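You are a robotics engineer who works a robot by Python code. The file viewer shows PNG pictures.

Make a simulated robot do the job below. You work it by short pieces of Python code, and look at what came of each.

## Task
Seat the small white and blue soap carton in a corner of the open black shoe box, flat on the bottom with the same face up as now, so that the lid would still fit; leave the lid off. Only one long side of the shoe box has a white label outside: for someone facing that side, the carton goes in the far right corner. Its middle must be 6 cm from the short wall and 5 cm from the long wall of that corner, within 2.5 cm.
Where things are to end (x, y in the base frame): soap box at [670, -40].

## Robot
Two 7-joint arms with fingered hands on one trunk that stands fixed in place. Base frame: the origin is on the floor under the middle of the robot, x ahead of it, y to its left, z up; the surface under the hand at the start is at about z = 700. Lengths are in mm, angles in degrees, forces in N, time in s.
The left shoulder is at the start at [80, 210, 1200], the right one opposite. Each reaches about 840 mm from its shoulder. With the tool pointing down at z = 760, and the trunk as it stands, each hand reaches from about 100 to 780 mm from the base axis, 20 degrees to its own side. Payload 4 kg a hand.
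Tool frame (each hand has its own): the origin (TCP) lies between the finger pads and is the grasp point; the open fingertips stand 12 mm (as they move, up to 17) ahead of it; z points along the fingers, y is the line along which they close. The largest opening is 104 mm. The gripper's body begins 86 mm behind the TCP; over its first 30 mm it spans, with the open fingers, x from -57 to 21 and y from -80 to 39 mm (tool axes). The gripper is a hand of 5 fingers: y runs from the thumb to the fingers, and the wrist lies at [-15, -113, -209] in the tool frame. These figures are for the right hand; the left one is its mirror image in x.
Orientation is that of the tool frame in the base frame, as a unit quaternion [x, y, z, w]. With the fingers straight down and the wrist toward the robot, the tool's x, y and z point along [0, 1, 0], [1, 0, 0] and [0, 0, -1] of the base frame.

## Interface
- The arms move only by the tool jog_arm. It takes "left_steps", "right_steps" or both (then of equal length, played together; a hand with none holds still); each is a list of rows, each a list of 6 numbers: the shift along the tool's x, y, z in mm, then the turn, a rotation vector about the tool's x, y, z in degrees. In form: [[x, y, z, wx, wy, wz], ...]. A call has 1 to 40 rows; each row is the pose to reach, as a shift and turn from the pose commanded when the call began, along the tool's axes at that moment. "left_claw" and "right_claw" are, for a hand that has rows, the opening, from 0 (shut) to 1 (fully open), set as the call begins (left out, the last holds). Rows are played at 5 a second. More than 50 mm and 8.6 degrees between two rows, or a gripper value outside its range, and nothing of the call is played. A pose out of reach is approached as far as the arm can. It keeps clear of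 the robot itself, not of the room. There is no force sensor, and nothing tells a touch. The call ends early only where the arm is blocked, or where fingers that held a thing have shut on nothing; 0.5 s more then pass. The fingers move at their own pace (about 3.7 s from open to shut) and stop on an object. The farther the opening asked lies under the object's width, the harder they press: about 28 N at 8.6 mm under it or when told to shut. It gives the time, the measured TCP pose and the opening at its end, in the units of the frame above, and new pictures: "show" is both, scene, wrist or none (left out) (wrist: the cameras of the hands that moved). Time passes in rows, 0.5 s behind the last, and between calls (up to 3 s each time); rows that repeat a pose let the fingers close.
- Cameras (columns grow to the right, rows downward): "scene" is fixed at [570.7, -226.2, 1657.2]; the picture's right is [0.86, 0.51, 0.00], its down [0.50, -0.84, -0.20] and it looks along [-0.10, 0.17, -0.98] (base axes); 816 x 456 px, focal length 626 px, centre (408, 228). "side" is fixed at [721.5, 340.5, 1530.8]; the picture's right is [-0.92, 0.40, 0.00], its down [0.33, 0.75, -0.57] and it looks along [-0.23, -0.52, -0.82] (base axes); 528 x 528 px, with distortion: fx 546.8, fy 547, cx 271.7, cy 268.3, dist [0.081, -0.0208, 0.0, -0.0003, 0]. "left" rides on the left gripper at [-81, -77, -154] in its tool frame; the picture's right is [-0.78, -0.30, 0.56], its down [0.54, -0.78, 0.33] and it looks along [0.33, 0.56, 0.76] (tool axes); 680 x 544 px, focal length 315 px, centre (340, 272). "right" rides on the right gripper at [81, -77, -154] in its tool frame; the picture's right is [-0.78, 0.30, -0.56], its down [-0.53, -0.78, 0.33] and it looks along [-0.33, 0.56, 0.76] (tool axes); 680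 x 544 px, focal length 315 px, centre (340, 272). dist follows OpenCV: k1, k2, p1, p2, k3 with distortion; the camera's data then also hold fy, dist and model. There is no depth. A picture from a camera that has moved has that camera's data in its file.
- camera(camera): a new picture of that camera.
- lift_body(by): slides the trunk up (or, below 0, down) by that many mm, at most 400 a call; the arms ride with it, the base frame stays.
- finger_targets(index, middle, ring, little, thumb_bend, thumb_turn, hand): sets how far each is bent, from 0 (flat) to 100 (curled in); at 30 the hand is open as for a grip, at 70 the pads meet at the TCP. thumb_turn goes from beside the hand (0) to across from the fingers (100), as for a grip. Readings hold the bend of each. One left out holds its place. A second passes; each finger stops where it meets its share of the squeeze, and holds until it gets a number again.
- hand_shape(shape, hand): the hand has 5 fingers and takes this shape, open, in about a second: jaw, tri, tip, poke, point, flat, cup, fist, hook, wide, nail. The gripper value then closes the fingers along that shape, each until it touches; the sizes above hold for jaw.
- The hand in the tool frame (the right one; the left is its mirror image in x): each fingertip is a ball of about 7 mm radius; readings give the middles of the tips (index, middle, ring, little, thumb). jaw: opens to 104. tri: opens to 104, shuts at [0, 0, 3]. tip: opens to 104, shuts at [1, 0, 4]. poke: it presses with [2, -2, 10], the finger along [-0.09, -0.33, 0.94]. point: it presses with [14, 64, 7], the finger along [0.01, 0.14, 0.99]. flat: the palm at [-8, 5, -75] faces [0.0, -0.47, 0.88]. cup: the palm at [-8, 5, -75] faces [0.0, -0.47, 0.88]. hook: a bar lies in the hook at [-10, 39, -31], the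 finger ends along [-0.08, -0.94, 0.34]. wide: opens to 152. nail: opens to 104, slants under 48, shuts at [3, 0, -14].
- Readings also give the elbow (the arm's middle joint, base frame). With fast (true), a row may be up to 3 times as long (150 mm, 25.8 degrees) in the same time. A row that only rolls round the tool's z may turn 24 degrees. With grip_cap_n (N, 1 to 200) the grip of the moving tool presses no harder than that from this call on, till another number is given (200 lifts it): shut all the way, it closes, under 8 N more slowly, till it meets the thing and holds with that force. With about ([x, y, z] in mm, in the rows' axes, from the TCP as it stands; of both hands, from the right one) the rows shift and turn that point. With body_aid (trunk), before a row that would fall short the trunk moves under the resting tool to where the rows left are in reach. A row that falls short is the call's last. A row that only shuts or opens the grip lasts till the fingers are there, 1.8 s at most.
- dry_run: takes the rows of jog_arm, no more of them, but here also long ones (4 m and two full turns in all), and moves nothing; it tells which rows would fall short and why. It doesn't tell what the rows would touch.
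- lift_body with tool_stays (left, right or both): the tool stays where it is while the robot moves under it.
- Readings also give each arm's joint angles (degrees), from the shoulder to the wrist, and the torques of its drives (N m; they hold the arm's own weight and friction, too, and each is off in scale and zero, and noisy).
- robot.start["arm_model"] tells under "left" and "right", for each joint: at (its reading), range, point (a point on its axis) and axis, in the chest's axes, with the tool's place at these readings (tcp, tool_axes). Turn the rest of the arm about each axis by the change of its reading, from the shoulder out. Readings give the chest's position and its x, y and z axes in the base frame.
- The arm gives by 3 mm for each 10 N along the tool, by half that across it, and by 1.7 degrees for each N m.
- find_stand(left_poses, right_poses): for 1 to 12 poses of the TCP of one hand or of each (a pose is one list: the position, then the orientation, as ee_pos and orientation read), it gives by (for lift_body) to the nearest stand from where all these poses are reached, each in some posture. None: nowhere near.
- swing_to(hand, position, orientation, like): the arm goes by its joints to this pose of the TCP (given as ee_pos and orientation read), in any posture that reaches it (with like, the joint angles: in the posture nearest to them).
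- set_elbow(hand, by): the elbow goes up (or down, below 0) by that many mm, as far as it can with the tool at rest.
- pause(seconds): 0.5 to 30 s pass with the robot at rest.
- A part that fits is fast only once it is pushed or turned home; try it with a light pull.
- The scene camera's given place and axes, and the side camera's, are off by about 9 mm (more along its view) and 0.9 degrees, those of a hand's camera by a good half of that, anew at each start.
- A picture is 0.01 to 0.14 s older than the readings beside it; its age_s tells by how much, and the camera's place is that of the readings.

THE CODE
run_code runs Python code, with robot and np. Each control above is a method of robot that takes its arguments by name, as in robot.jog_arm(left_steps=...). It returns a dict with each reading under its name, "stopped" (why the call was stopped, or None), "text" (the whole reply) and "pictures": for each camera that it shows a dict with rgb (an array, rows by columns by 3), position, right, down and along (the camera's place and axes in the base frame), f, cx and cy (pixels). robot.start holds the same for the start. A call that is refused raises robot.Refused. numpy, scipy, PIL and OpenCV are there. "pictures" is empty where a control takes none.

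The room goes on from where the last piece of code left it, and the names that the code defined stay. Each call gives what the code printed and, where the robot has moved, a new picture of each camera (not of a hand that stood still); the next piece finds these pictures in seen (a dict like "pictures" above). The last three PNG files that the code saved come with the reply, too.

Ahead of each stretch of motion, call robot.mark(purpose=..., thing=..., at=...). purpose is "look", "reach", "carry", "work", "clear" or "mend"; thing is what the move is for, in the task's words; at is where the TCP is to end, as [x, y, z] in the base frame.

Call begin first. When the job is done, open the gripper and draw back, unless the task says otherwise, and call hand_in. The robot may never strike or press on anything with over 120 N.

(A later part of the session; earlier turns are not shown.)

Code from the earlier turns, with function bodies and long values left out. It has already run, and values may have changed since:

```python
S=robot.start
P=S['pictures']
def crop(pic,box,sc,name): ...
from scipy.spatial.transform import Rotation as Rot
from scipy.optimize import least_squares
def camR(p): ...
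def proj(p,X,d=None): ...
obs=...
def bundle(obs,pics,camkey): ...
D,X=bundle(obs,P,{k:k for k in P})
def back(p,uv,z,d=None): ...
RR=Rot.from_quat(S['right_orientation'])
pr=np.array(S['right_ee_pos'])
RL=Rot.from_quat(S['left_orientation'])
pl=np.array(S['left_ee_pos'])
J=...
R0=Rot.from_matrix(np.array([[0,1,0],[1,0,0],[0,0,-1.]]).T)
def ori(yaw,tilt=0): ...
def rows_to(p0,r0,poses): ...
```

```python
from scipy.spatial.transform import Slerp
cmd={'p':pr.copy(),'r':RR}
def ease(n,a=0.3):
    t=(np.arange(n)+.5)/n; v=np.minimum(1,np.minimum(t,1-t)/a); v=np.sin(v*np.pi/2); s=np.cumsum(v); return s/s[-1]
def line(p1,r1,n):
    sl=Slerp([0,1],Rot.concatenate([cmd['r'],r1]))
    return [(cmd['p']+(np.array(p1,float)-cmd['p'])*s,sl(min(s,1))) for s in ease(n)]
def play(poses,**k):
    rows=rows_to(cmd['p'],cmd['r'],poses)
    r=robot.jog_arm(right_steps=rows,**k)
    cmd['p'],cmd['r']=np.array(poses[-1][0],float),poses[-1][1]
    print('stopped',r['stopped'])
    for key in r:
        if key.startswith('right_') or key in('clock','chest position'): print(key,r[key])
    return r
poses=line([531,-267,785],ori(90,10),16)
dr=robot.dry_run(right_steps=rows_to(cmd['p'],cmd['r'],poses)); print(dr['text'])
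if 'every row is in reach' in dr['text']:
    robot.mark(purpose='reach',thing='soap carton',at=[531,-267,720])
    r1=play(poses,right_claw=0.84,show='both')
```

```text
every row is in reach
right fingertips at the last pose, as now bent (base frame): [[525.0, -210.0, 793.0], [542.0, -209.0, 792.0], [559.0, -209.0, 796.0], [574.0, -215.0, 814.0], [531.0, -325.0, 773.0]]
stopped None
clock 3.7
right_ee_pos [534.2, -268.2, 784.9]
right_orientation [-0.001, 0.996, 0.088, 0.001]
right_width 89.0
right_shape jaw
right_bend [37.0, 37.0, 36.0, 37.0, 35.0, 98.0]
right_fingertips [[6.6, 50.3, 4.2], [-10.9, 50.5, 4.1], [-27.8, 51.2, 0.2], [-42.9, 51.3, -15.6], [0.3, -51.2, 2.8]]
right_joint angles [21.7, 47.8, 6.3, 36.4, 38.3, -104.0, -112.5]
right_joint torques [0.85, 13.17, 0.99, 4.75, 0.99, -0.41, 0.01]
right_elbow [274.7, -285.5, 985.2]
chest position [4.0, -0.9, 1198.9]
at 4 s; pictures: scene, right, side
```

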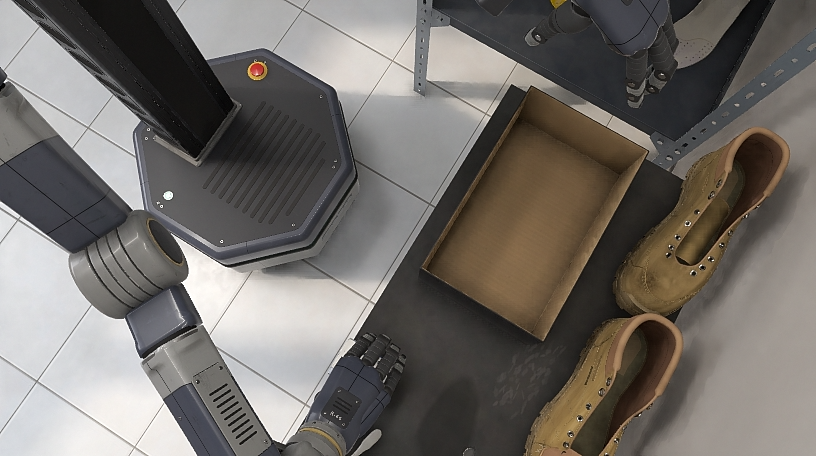

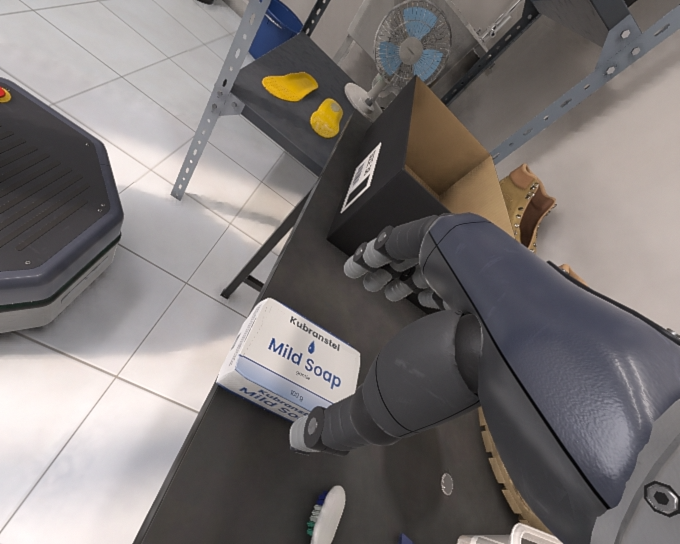

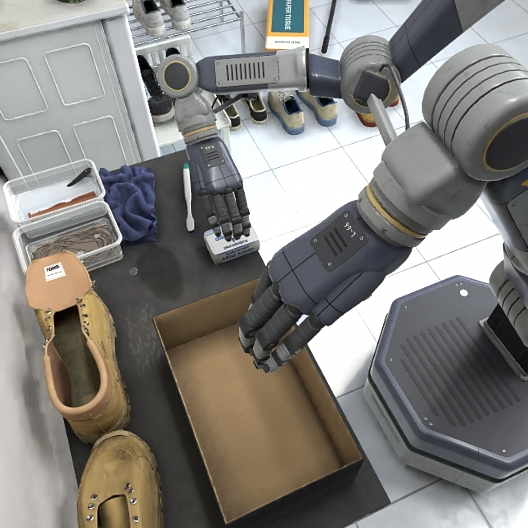

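```python
P1=dict(seen)
print({a:b for a,b in P1['right'].items() if a!='rgb'})
print({a:b for a,b in r1['pictures']['right'].items() if a!='rgb'})
crop(P1['right'],(205,285,375,465),6,'a.png')
crop(P1['right'],(300,60,520,320),5,'b.png')
crop(P1['side'],(170,110,280,280),7,'c.png')
```

```text
{'position': array([ 452.3, -371.6,  924.9]), 'right': array([0.7741, 0.195 , 0.6023]), 'down': array([ 0.5372, -0.7057, -0.462 ]), 'along': array([ 0.3349,  0.6812, -0.651 ]), 'f': 315.2, 'cx': 340.0, 'cy': 272.0, 'age_s': 0.025}
{'position': array([ 452.3, -371.6,  924.9]), 'right': array([0.7741, 0.195 , 0.6023]), 'down': array([ 0.5372, -0.7057, -0.462 ]), 'along': array([ 0.3349,  0.6812, -0.651 ]), 'f': 315.2, 'cx': 340.0, 'cy': 272.0, 'age_s': 0.025}
at 4 s; pictures: a.png, b.png, c.png
```

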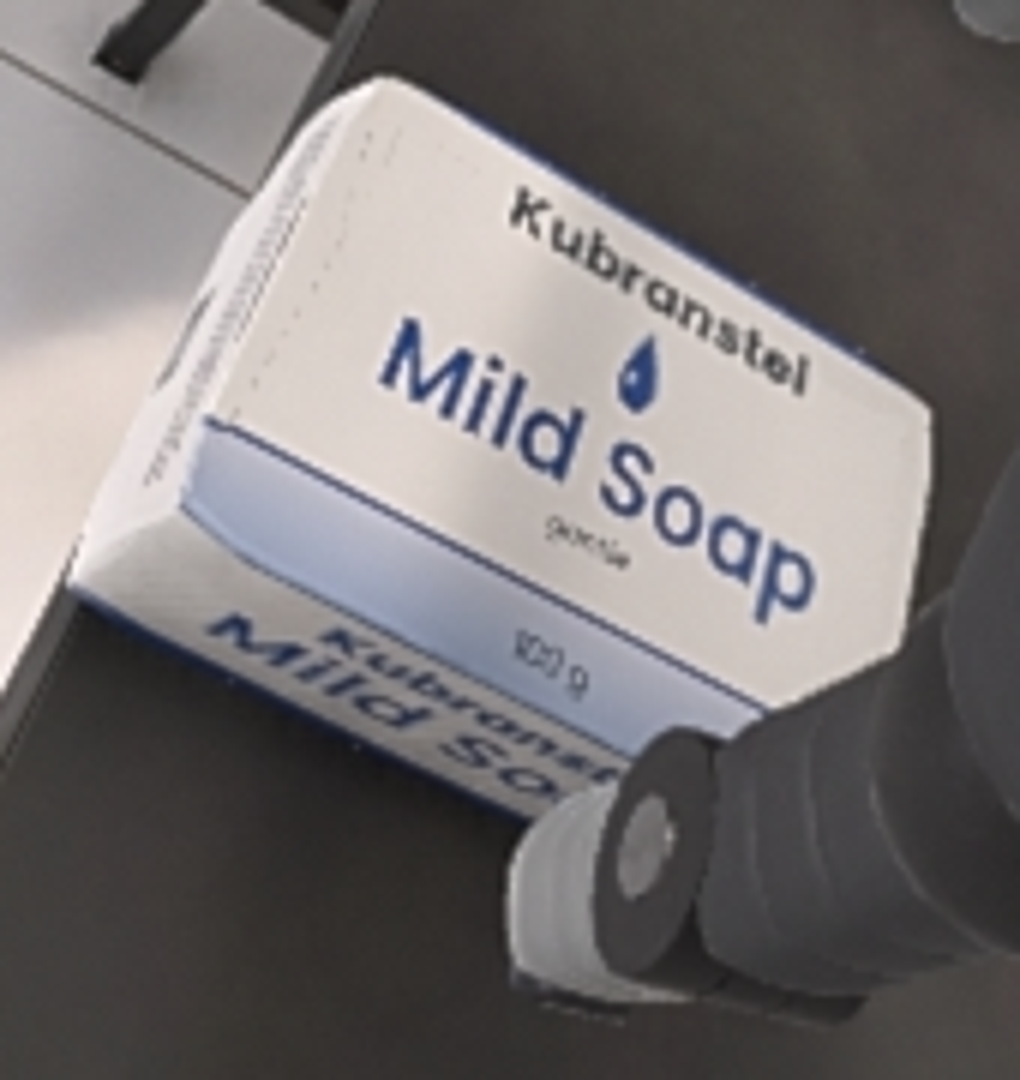

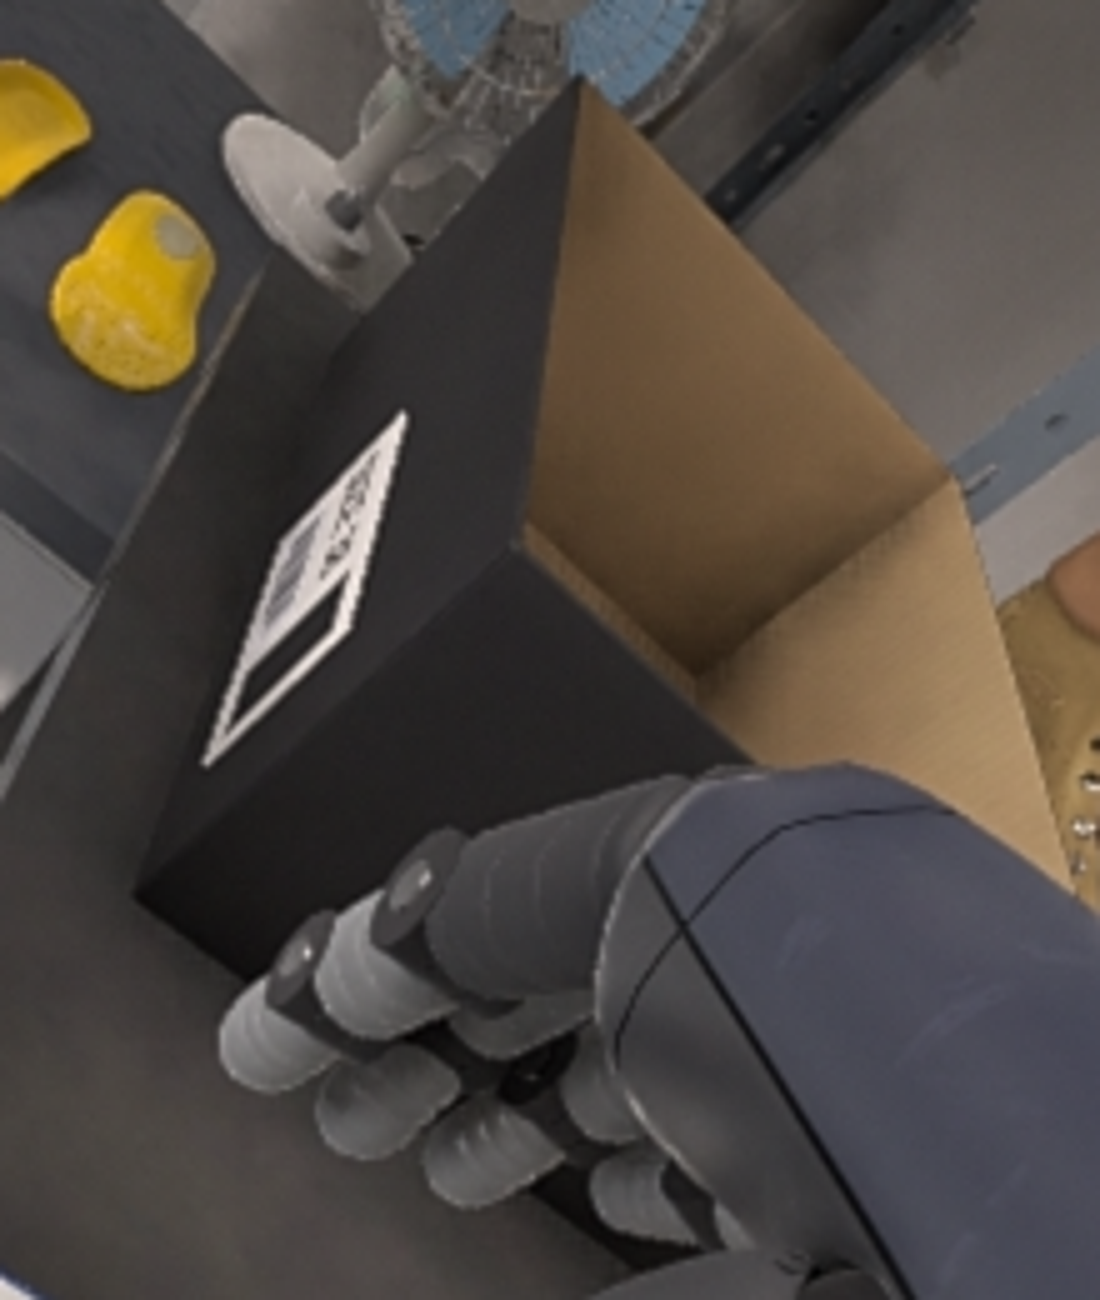

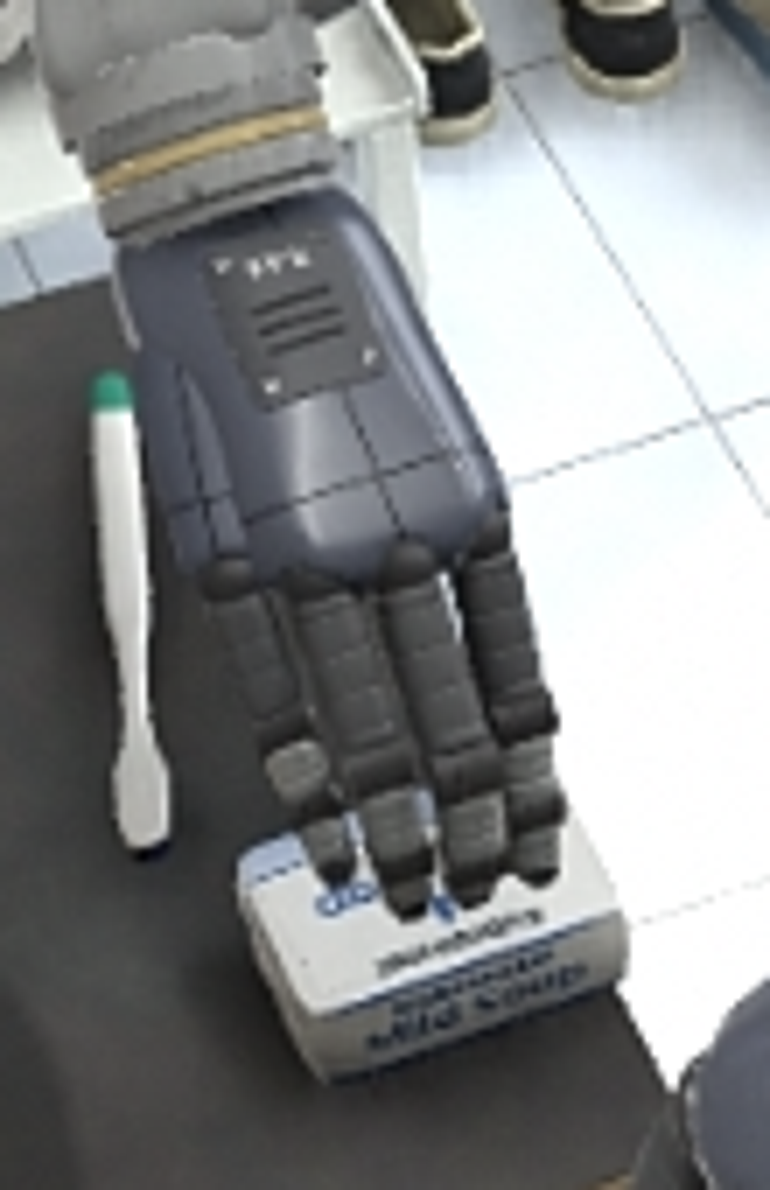

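```python
pics=dict(P); pics['r1']=P1['right']
ck={k:k for k in P}; ck['r1']='right'
a=lambda u,v:(205+u/6,285+v/6); b=lambda u,v:(300+u/5,60+v/5)
obs['drop']['r1']=a(638,382); obs['dashN']['r1']=a(206,420); obs['sFH']['r1']=a(932,403); obs['sNH']['r1']=a(378,76); obs['sNL']['r1']=a(181,508)
obs['A']['r1']=b(519,541); obs['D']['r1']=b(579,74); obs['C']['r1']=b(955,473)
obs['Ab']={'right':(203/4,1137/4),'r1':b(135,893)}
obs['coin']['r1']=(447,484)
# known points (base frame) seen in a picture
def tips(r): return np.array(r['right_ee_pos'])+Rot.from_quat(r['right_orientation']).apply(r['right_fingertips'])
t1=tips(r1)
print((proj(P1['right'],t1,D['right'])-[300,60])*5)
known=[('r1',t1[0],b(266,1045),2.),('r1',t1[1],b(362,1112),2.),('r1',t1[2],b(470,1162),2.)]
def bundle(obs,pics,camkey,known=()):
    names=list(obs); cams=sorted(set(camkey.values()))
    def res(v):
        D={c:v[6*i:6*i+6] for i,c in enumerate(cams)}
        X=v[6*len(cams):].reshape(-1,3); r=[]
        for n,x in zip(names,X):
            for c,uv in obs[n].items(): r+=list((proj(pics[c],x,D[camkey[c]])[0]-uv)/(0.6 if c in P else 1.0))
        for c,x,uv,s in known: r+=list((proj(pics[c],x,D[camkey[c]])[0]-uv)/s)
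        for c in cams:
            s=1 if c in('scene','side') else .55
            r+=list(D[c][:3]/(np.array([4.5,4.5,9])*s))+list(D[c][3:]/(.52*s))
        return np.array(r)
    v0=np.r_[np.zeros(6*len(cams)),np.tile([600,-100,750.],len(names))]
    o=least_squares(res,v0)
    D={c:o.x[6*i:6*i+6] for i,c in enumerate(cams)}
    X=dict(zip(names,o.x[6*len(cams):].reshape(-1,3)))
    cov=np.linalg.inv(o.jac.T@o.jac); sd=np.sqrt(np.diag(cov))[6*len(cams):].reshape(-1,3)
    print('cost',o.cost)
    for c in cams: print(c,D[c].round(2))
    for n,s in zip(names,sd): print(n,X[n].round(1),s.round(1))
    return D,X
D,X=bundle(obs,pics,ck,known)
print('soap near-low bottom',[back(pics['r1'],a(70,590),z,D['right']).round(1) for z in (695,700,705)])
print('soap bottom corner',[back(P['side'],(217,265),z,D['side']).round(1) for z in (695,700,705)])
```

```text
[[ 250.11023377 1027.74496742]
 [ 347.11780918 1095.28878654]
 [ 454.94550209 1146.54902511]
 [ 613.80953662 1170.05753622]
 [  19.85836179 1833.02126502]]
cost 17.060667397994266
left [ 1.85  0.5  -8.04 -0.12 -0.26 -0.36]
right [-1.44 -2.2   7.77 -0.32  0.07  0.16]
scene [ 3.34  0.43 11.63 -0.31 -0.71  0.59]
side [-1.66 -2.88 -0.03 -0.06  0.13 -0.52]
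A [ 537.2 -105.7  818.1] [0.8 1.2 1.4]
B [ 722.9 -105.8  817.5] [1.3 1.4 1.8]
C [724.2 199.3 817.9] [1.8 2.5 2. ]
D [538.7 200.7 816.3] [1.5 2.4 1.9]
T [503.9 246.  700.7] [1.7 2.8 3.1]
Cb [724.6 198.7 703.3] [2.5 3.5 6.1]
coin [ 725.8 -284.7  703.8] [1.4 1.1 2.2]
drop [ 540.5 -253.3  736.1] [0.7 1.  2. ]
dashF [ 584.2 -281.8  737. ] [0.9 1.  2.6]
dashN [ 496.  -281.4  735.6] [0.6 0.9 2.2]
sFH [ 583.6 -233.7  736.2] [0.8 1.  1.9]
sFL [ 583.4 -292.5  733.9] [0.9 1.  2.7]
sNH [ 497.5 -233.8  734.4] [0.6 1.1 1.9]
sNL [ 497.2 -290.6  735.8] [0.6 0.9 2.2]
green [ 552.  -489.4  713.2] [1.2 2.4 4.1]
Ab [ 535.7 -106.5  704.8] [1.  1.8 2.6]
soap near-low bottom [array([ 499.7, -287.9,  695. ]), array([ 498.7, -289.6,  700. ]), array([ 497.6, -291.3,  705. ])]
soap bottom corner [array([ 581. , -240.9,  695. ]), array([ 581.9, -237.5,  700. ]), array([ 582.7, -234. ,  705. ])]
at 4 s; pictures: none, as the robot has not moved
```

```python
poses=line([531,-262.7,722.5],ori(90,8),7)
dr=robot.dry_run(right_steps=rows_to(cmd['p'],cmd['r'],poses)); print(dr['text'])
if 'every row is in reach' in dr['text']:
    robot.mark(purpose='reach',thing='soap carton',at=[531,-263,722])
    r2=play(poses,right_claw=0.75,show='wrist')
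    e=np.array(r2['right_ee_pos'])-cmd['p']; print('err',e)
    if r2['stopped'] is None and abs(e[2])<3 and abs(e[1])<4:
        r3=play([(cmd['p'],cmd['r'])],right_claw=0.47,grip_cap_n=16,show='both')
        crop(r3['pictures']['right'],(230,200,450,460),4,'a.png')
```

```text
every row is in reach
right fingertips at the last pose, as now bent (base frame): [[525.0, -213.0, 726.0], [542.0, -212.0, 726.0], [558.0, -213.0, 730.0], [574.0, -215.0, 746.0], [531.0, -314.0, 713.0]]
stopped None
clock 5.6
right_ee_pos [532.8, -263.7, 722.6]
right_orientation [-0.001, 0.998, 0.07, 0.001]
right_width 78.8
right_shape jaw
right_bend [40.0, 40.0, 40.0, 40.0, 40.0, 99.0]
right_fingertips [[6.0, 45.0, 3.1], [-10.7, 46.2, 4.6], [-27.0, 46.4, 0.4], [-42.7, 48.8, -14.5], [0.9, -46.6, 3.4]]
right_joint angles [21.5, 48.5, 5.1, 24.2, 36.6, -93.2, -119.1]
right_joint torques [0.63, 13.32, 1.1, 4.9, 0.94, -0.53, -0.02]
right_elbow [278.0, -286.3, 987.3]
chest position [4.0, -0.9, 1198.9]
err [ 1.8 -1.   0.1]
stopped None
clock 7.5
right_ee_pos [532.0, -263.1, 722.7]
right_orientation [-0.001, 0.998, 0.07, 0.001]
right_width 54.7
right_shape jaw
right_bend [48.0, 48.0, 48.0, 52.0, 51.0, 99.0]
right_fingertips [[6.4, 34.5, 4.8], [-10.9, 34.8, 4.0], [-27.7, 35.5, 1.1], [-42.2, 33.4, -11.9], [1.4, -35.9, 2.4]]
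right_joint angles [21.5, 47.8, 5.1, 25.5, 36.6, -93.8, -118.9]
right_joint torques [0.76, 13.61, 1.2, 4.82, 0.96, -0.55, 0.05]
right_elbow [274.4, -283.5, 985.0]
chest position [4.1, -0.9, 1198.9]
at 8 s; pictures: scene, right, side, a.png
```

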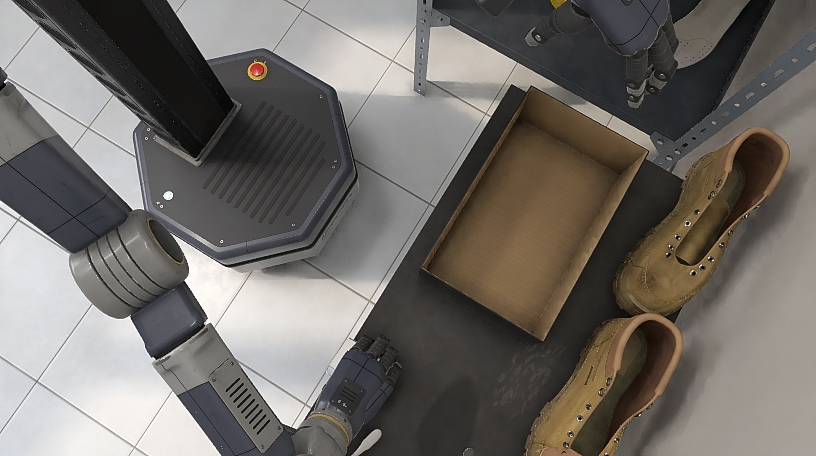

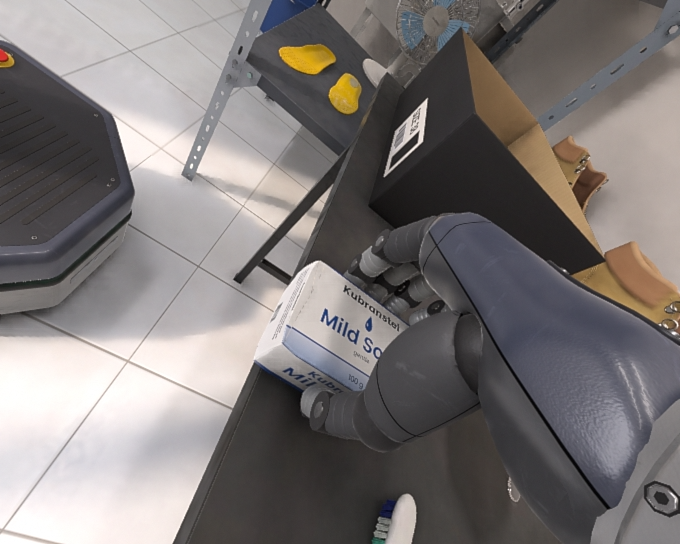

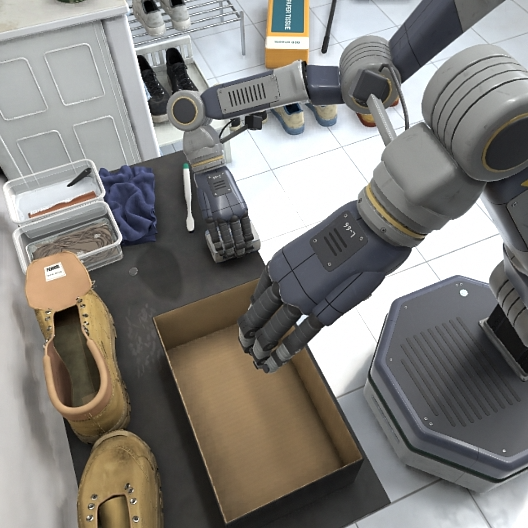

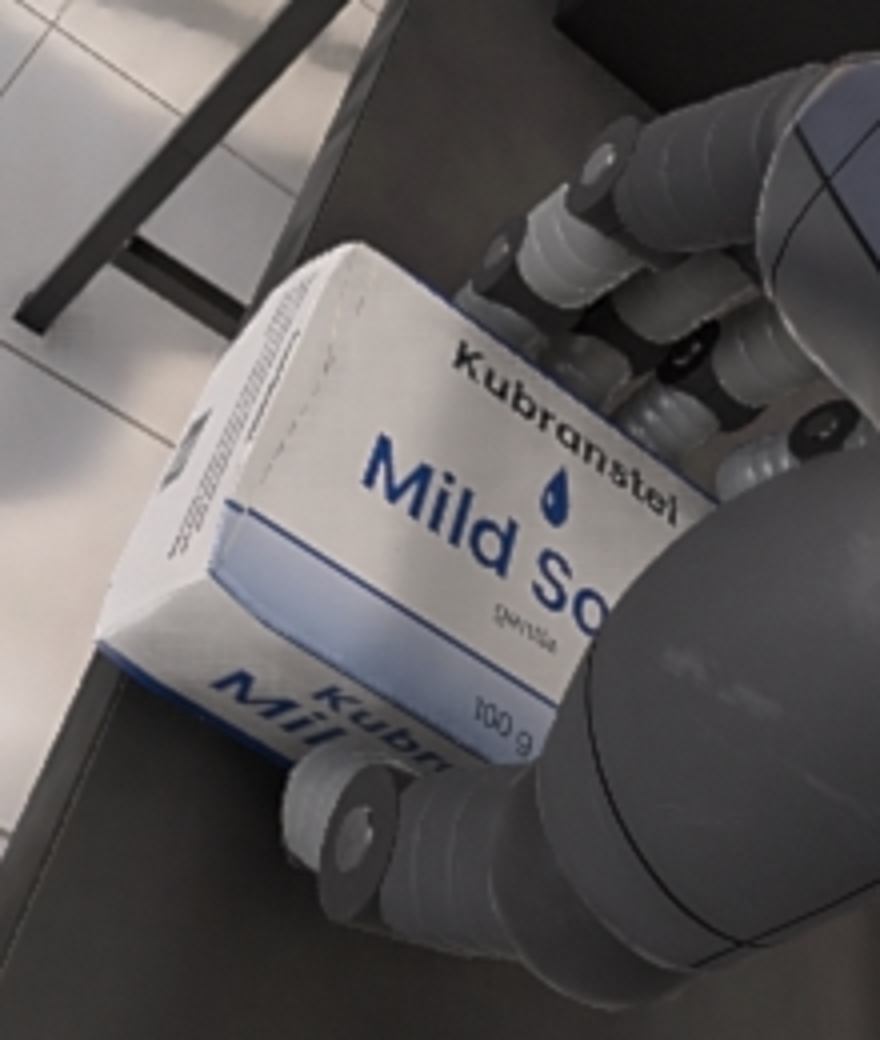

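```python
def bez(pts,n,a=0.25):
    pts=np.array(pts,float); from math import comb
    k=len(pts)-1; t=np.linspace(0,1,600)
    B=sum(comb(k,i)*((1-t)**(k-i)*t**i)[:,None]*pts[i] for i in range(k+1))
    L=np.r_[0,np.cumsum(np.linalg.norm(np.diff(B,axis=0),axis=1))]
    s=ease(n,a)
    return np.stack([np.interp(s*L[-1],L,B[:,j]) for j in range(3)],1),s
path,s=bez([cmd['p'],[531,-263,900],[570,-200,910],[660,-35,905],[660,-35,858]],20)
u=np.clip((s-0.06)/0.92,0,1)
yaws=90*(1-(0.7*u+0.3*(3*u*u-2*u**3)))
poses=[(p,ori(y,8)) for p,y in zip(path,yaws)]
for p,y in zip(path,yaws): print(p.round(0),round(y,1))
ok=all(p[2]>855 for p in path if p[1]>-190) and np.abs(np.diff(yaws)).max()<8.5
dr=robot.dry_run(right_steps=rows_to(cmd['p'],cmd['r'],poses+[([660,-35,725],ori(0,8))])); print(dr['text'],ok)
if ok and 'every row is in reach' in dr['text']:
    robot.mark(purpose='carry',thing='soap carton',at=[661,-35,725])
    r4=play(poses,show='both')
    crop(r4['pictures']['right'],(230,200,450,460),4,'a.png')
```

```text
[ 531. -263.  726.] 90.0
[ 531. -263.  737.] 90.0
[ 532. -262.  754.] 88.6
[ 533. -260.  775.] 84.4
[ 535. -256.  798.] 79.2
[ 539. -250.  821.] 73.4
[ 544. -241.  842.] 67.3
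[ 552. -228.  860.] 60.8
[ 561. -211.  874.] 54.1
[ 572. -192.  884.] 47.2
[ 583. -172.  890.] 40.4
[ 595. -152.  894.] 33.6
[ 607. -131.  895.] 27.0
[ 618. -111.  895.] 20.6
[630. -90. 892.] 14.5
[641. -70. 887.] 9.0
[650. -52. 880.] 4.5
[657. -40. 871.] 1.2
[660. -35. 862.] 0.0
[660. -35. 858.] 0.0
every row is in reach
right fingertips at the last pose, as now bent (base frame): [[695.0, -30.0, 727.0], [695.0, -47.0, 727.0], [696.0, -64.0, 730.0], [691.0, -78.0, 743.0], [625.0, -35.0, 718.0]] True
stopped stopped in row 13 (right hand): the held thing left the tool; the commanded pose is now the measured one
clock 10.4
right_ee_pos [601.3, -139.6, 896.4]
right_orientation [0.503, 0.861, 0.063, 0.035]
right_width 44.4
right_shape jaw
right_bend [52.0, 52.0, 51.0, 52.0, 54.0, 100.0]
right_fingertips [[6.4, 31.0, 4.2], [-10.7, 31.0, 3.4], [-26.5, 31.9, -0.3], [-42.2, 33.4, -11.9], [0.0, -29.8, 3.7]]
right_joint angles [-4.9, 32.5, 9.8, 84.5, 19.2, -78.3, -32.0]
right_joint torques [0.89, 11.16, 0.58, 5.42, 0.64, 1.04, -0.12]
right_elbow [226.3, -196.8, 935.2]
chest position [3.4, -1.0, 1200.6]
at 10 s; pictures: scene, right, side, a.png
```

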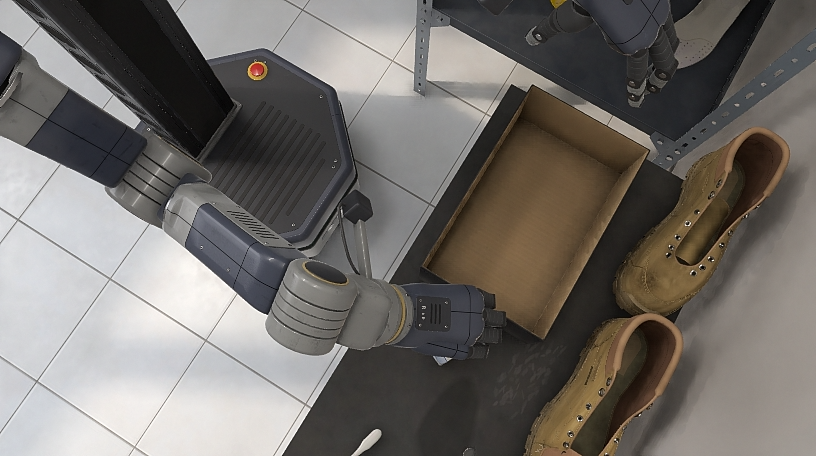

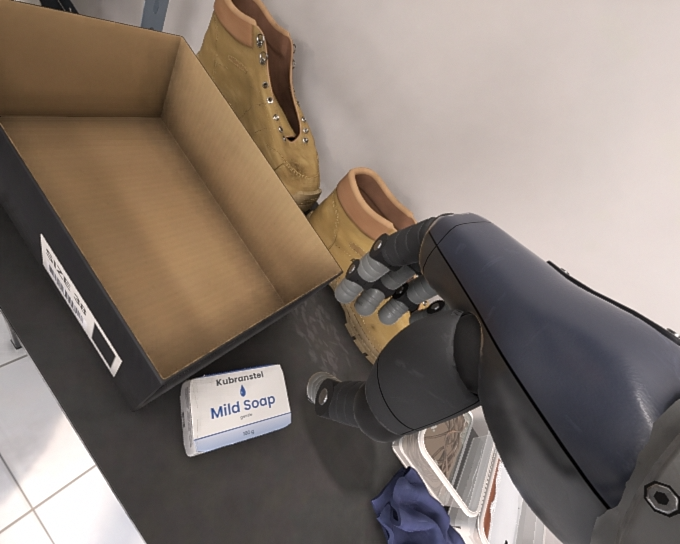

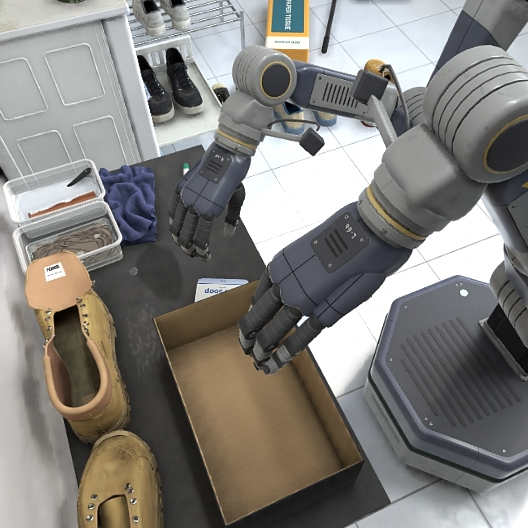

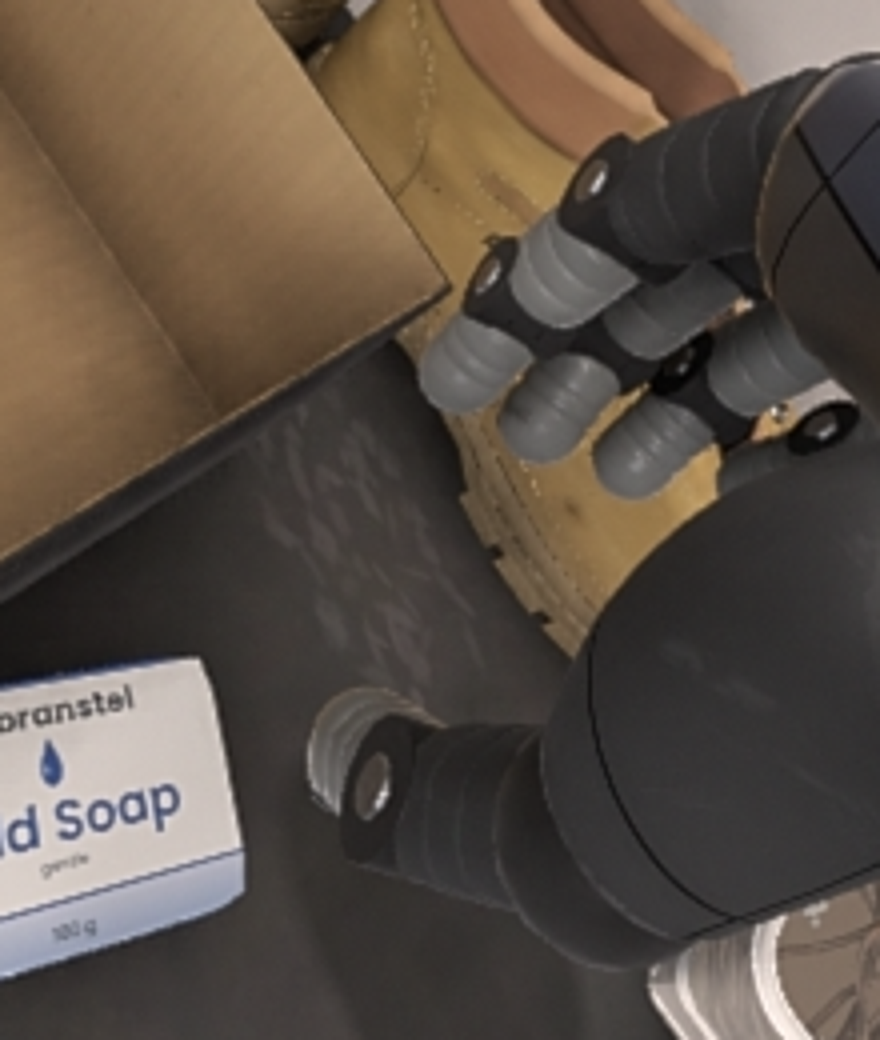

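```python
cmd['p']=np.array(r4['right_ee_pos']); cmd['r']=Rot.from_quat(r4['right_orientation'])
P4=dict(seen)
print(r4['text'])
print({a:b for a,b in P4['right'].items() if a!='rgb'})
crop(P4['right'],(120,340,310,470),7,'a.png')
crop(r2['pictures']['right'],(240,230,420,440),6,'b.png')
crop(r3['pictures']['side'],(190,190,275,275),12,'c.png')
```

```text
clock: 10.4
left_ee_pos: [587.4, 117.1, 1079.9]
left_orientation: [0.707, 0.707, 0.0, 0.0]
left_width: 103.5
left_shape: jaw
left_bend: [30.0, 30.0, 30.0, 30.0, 30.0, 97.0]
left_fingertips: [[-6.1, 58.2, 3.3], [11.2, 58.2, 3.6], [27.7, 59.3, -0.3], [42.8, 57.4, -18.3], [-0.1, -58.9, 1.1]]
left_joint angles: [-8.7, 59.3, -3.8, 87.2, -4.0, -110.0, 9.1]
left_joint torques: [-0.09, 12.99, -0.83, 4.62, 0.11, 0.36, 0.18]
left_elbow: [328.2, 174.3, 1029.3]
right_ee_pos: [601.3, -139.6, 896.4]
right_orientation: [0.503, 0.861, 0.063, 0.035]
right_width: 44.4
right_shape: jaw
right_bend: [52.0, 52.0, 51.0, 52.0, 54.0, 100.0]
right_fingertips: [[6.4, 31.0, 4.2], [-10.7, 31.0, 3.4], [-26.5, 31.9, -0.3], [-42.2, 33.4, -11.9], [0.0, -29.8, 3.7]]
right_joint angles: [-4.9, 32.5, 9.8, 84.5, 19.2, -78.3, -32.0]
right_joint torques: [0.89, 11.16, 0.58, 5.42, 0.64, 1.04, -0.12]
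right_elbow: [226.3, -196.8, 935.2]
right joints allow a turn about the tool's z of: [170.0, -110.0]
trunk travel left (down, up): [-575.0, 265.0]
chest position: [3.4, -1.0, 1200.6]
chest axes: [[1.0, 0.0, -0.0031], [0.0, 1.0, -0.0004], [0.0031, 0.0004, 1.0]]
stopped in row 13 (right hand): the held thing left the tool; the commanded pose is now the measured one
{'position': array([ 475.8, -118.5, 1039.8]), 'right': array([ 0.5695, -0.5721,  0.5901]), 'down': array([-0.3653, -0.8193, -0.4419]), 'along': array([ 0.7364,  0.0362, -0.6756]), 'f': 315.2, 'cx': 340.0, 'cy': 272.0, 'age_s': 0.04}
Traceback (most recent call last):
  File "code12", line 8, in <module>
    crop(r3['pictures']['side'],(190,190,275,275),12,'c.png')
         ~~~~~~~~~~~~~~^^^^^^^^
KeyError: 'side'
at 10 s; pictures: a.png, b.png
```

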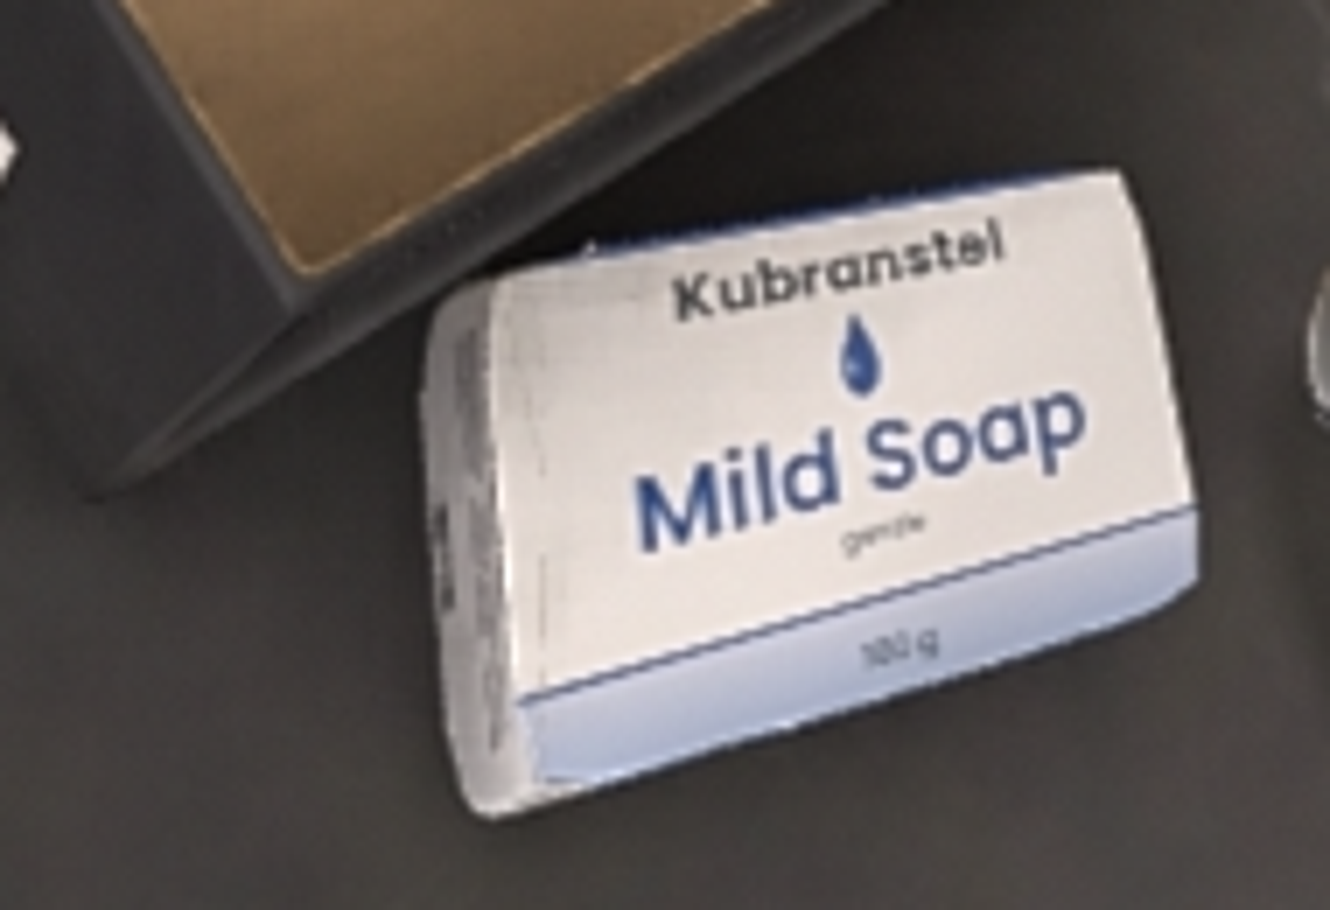

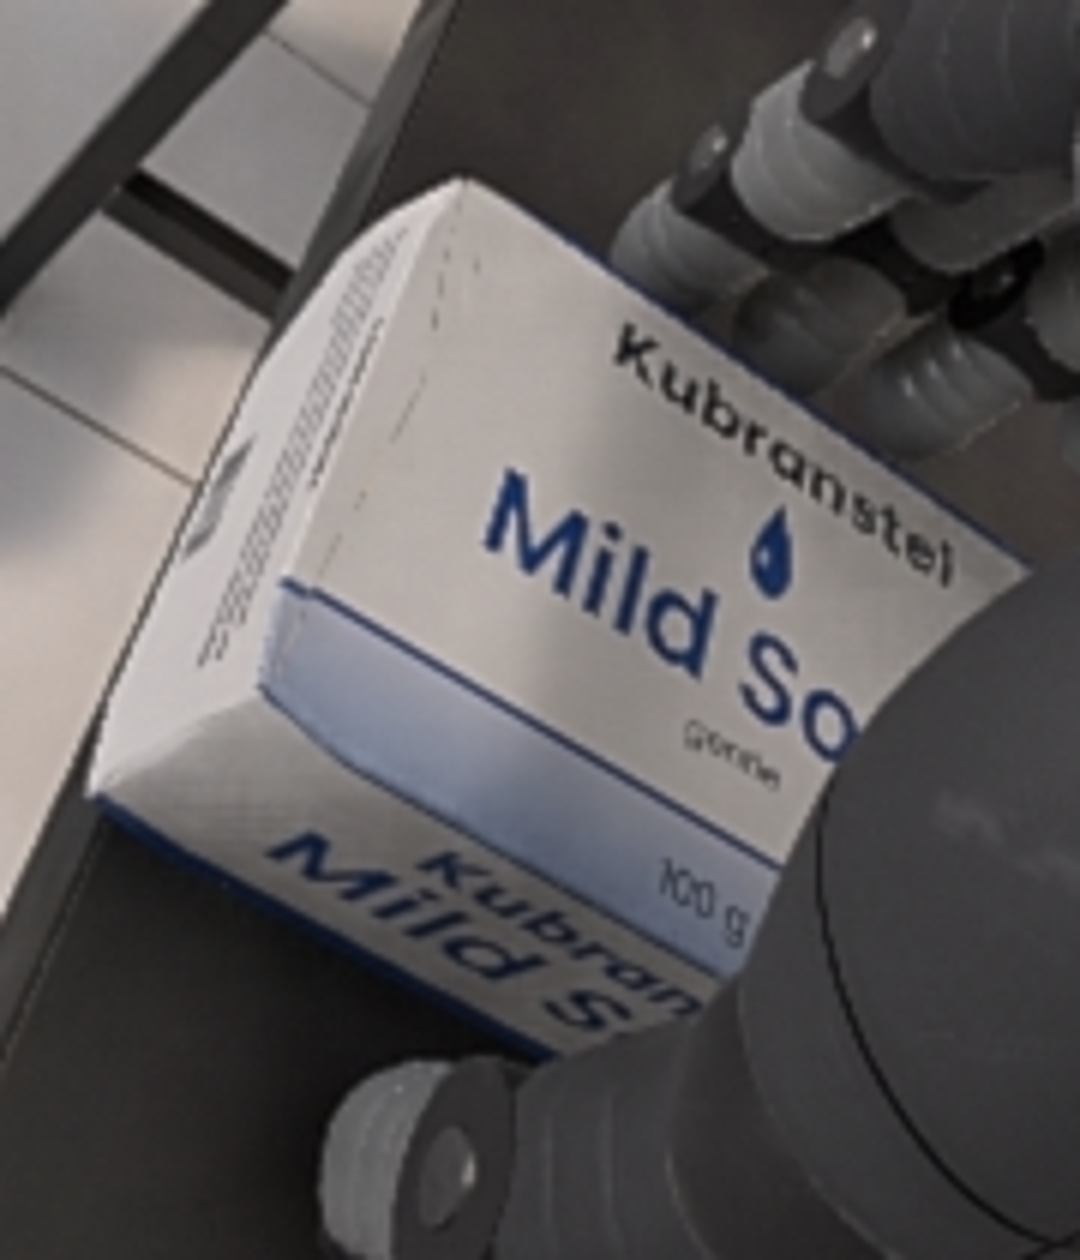

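```python
crop(P4['side'],(140,265,270,335),10,'a.png')
crop(P4['scene'],(400,70,680,380),4,'b.png')
crop(P4['right'],(0,0,360,420),3,'c.png')
```

```text
at 10 s; pictures: a.png, b.png, c.png
```

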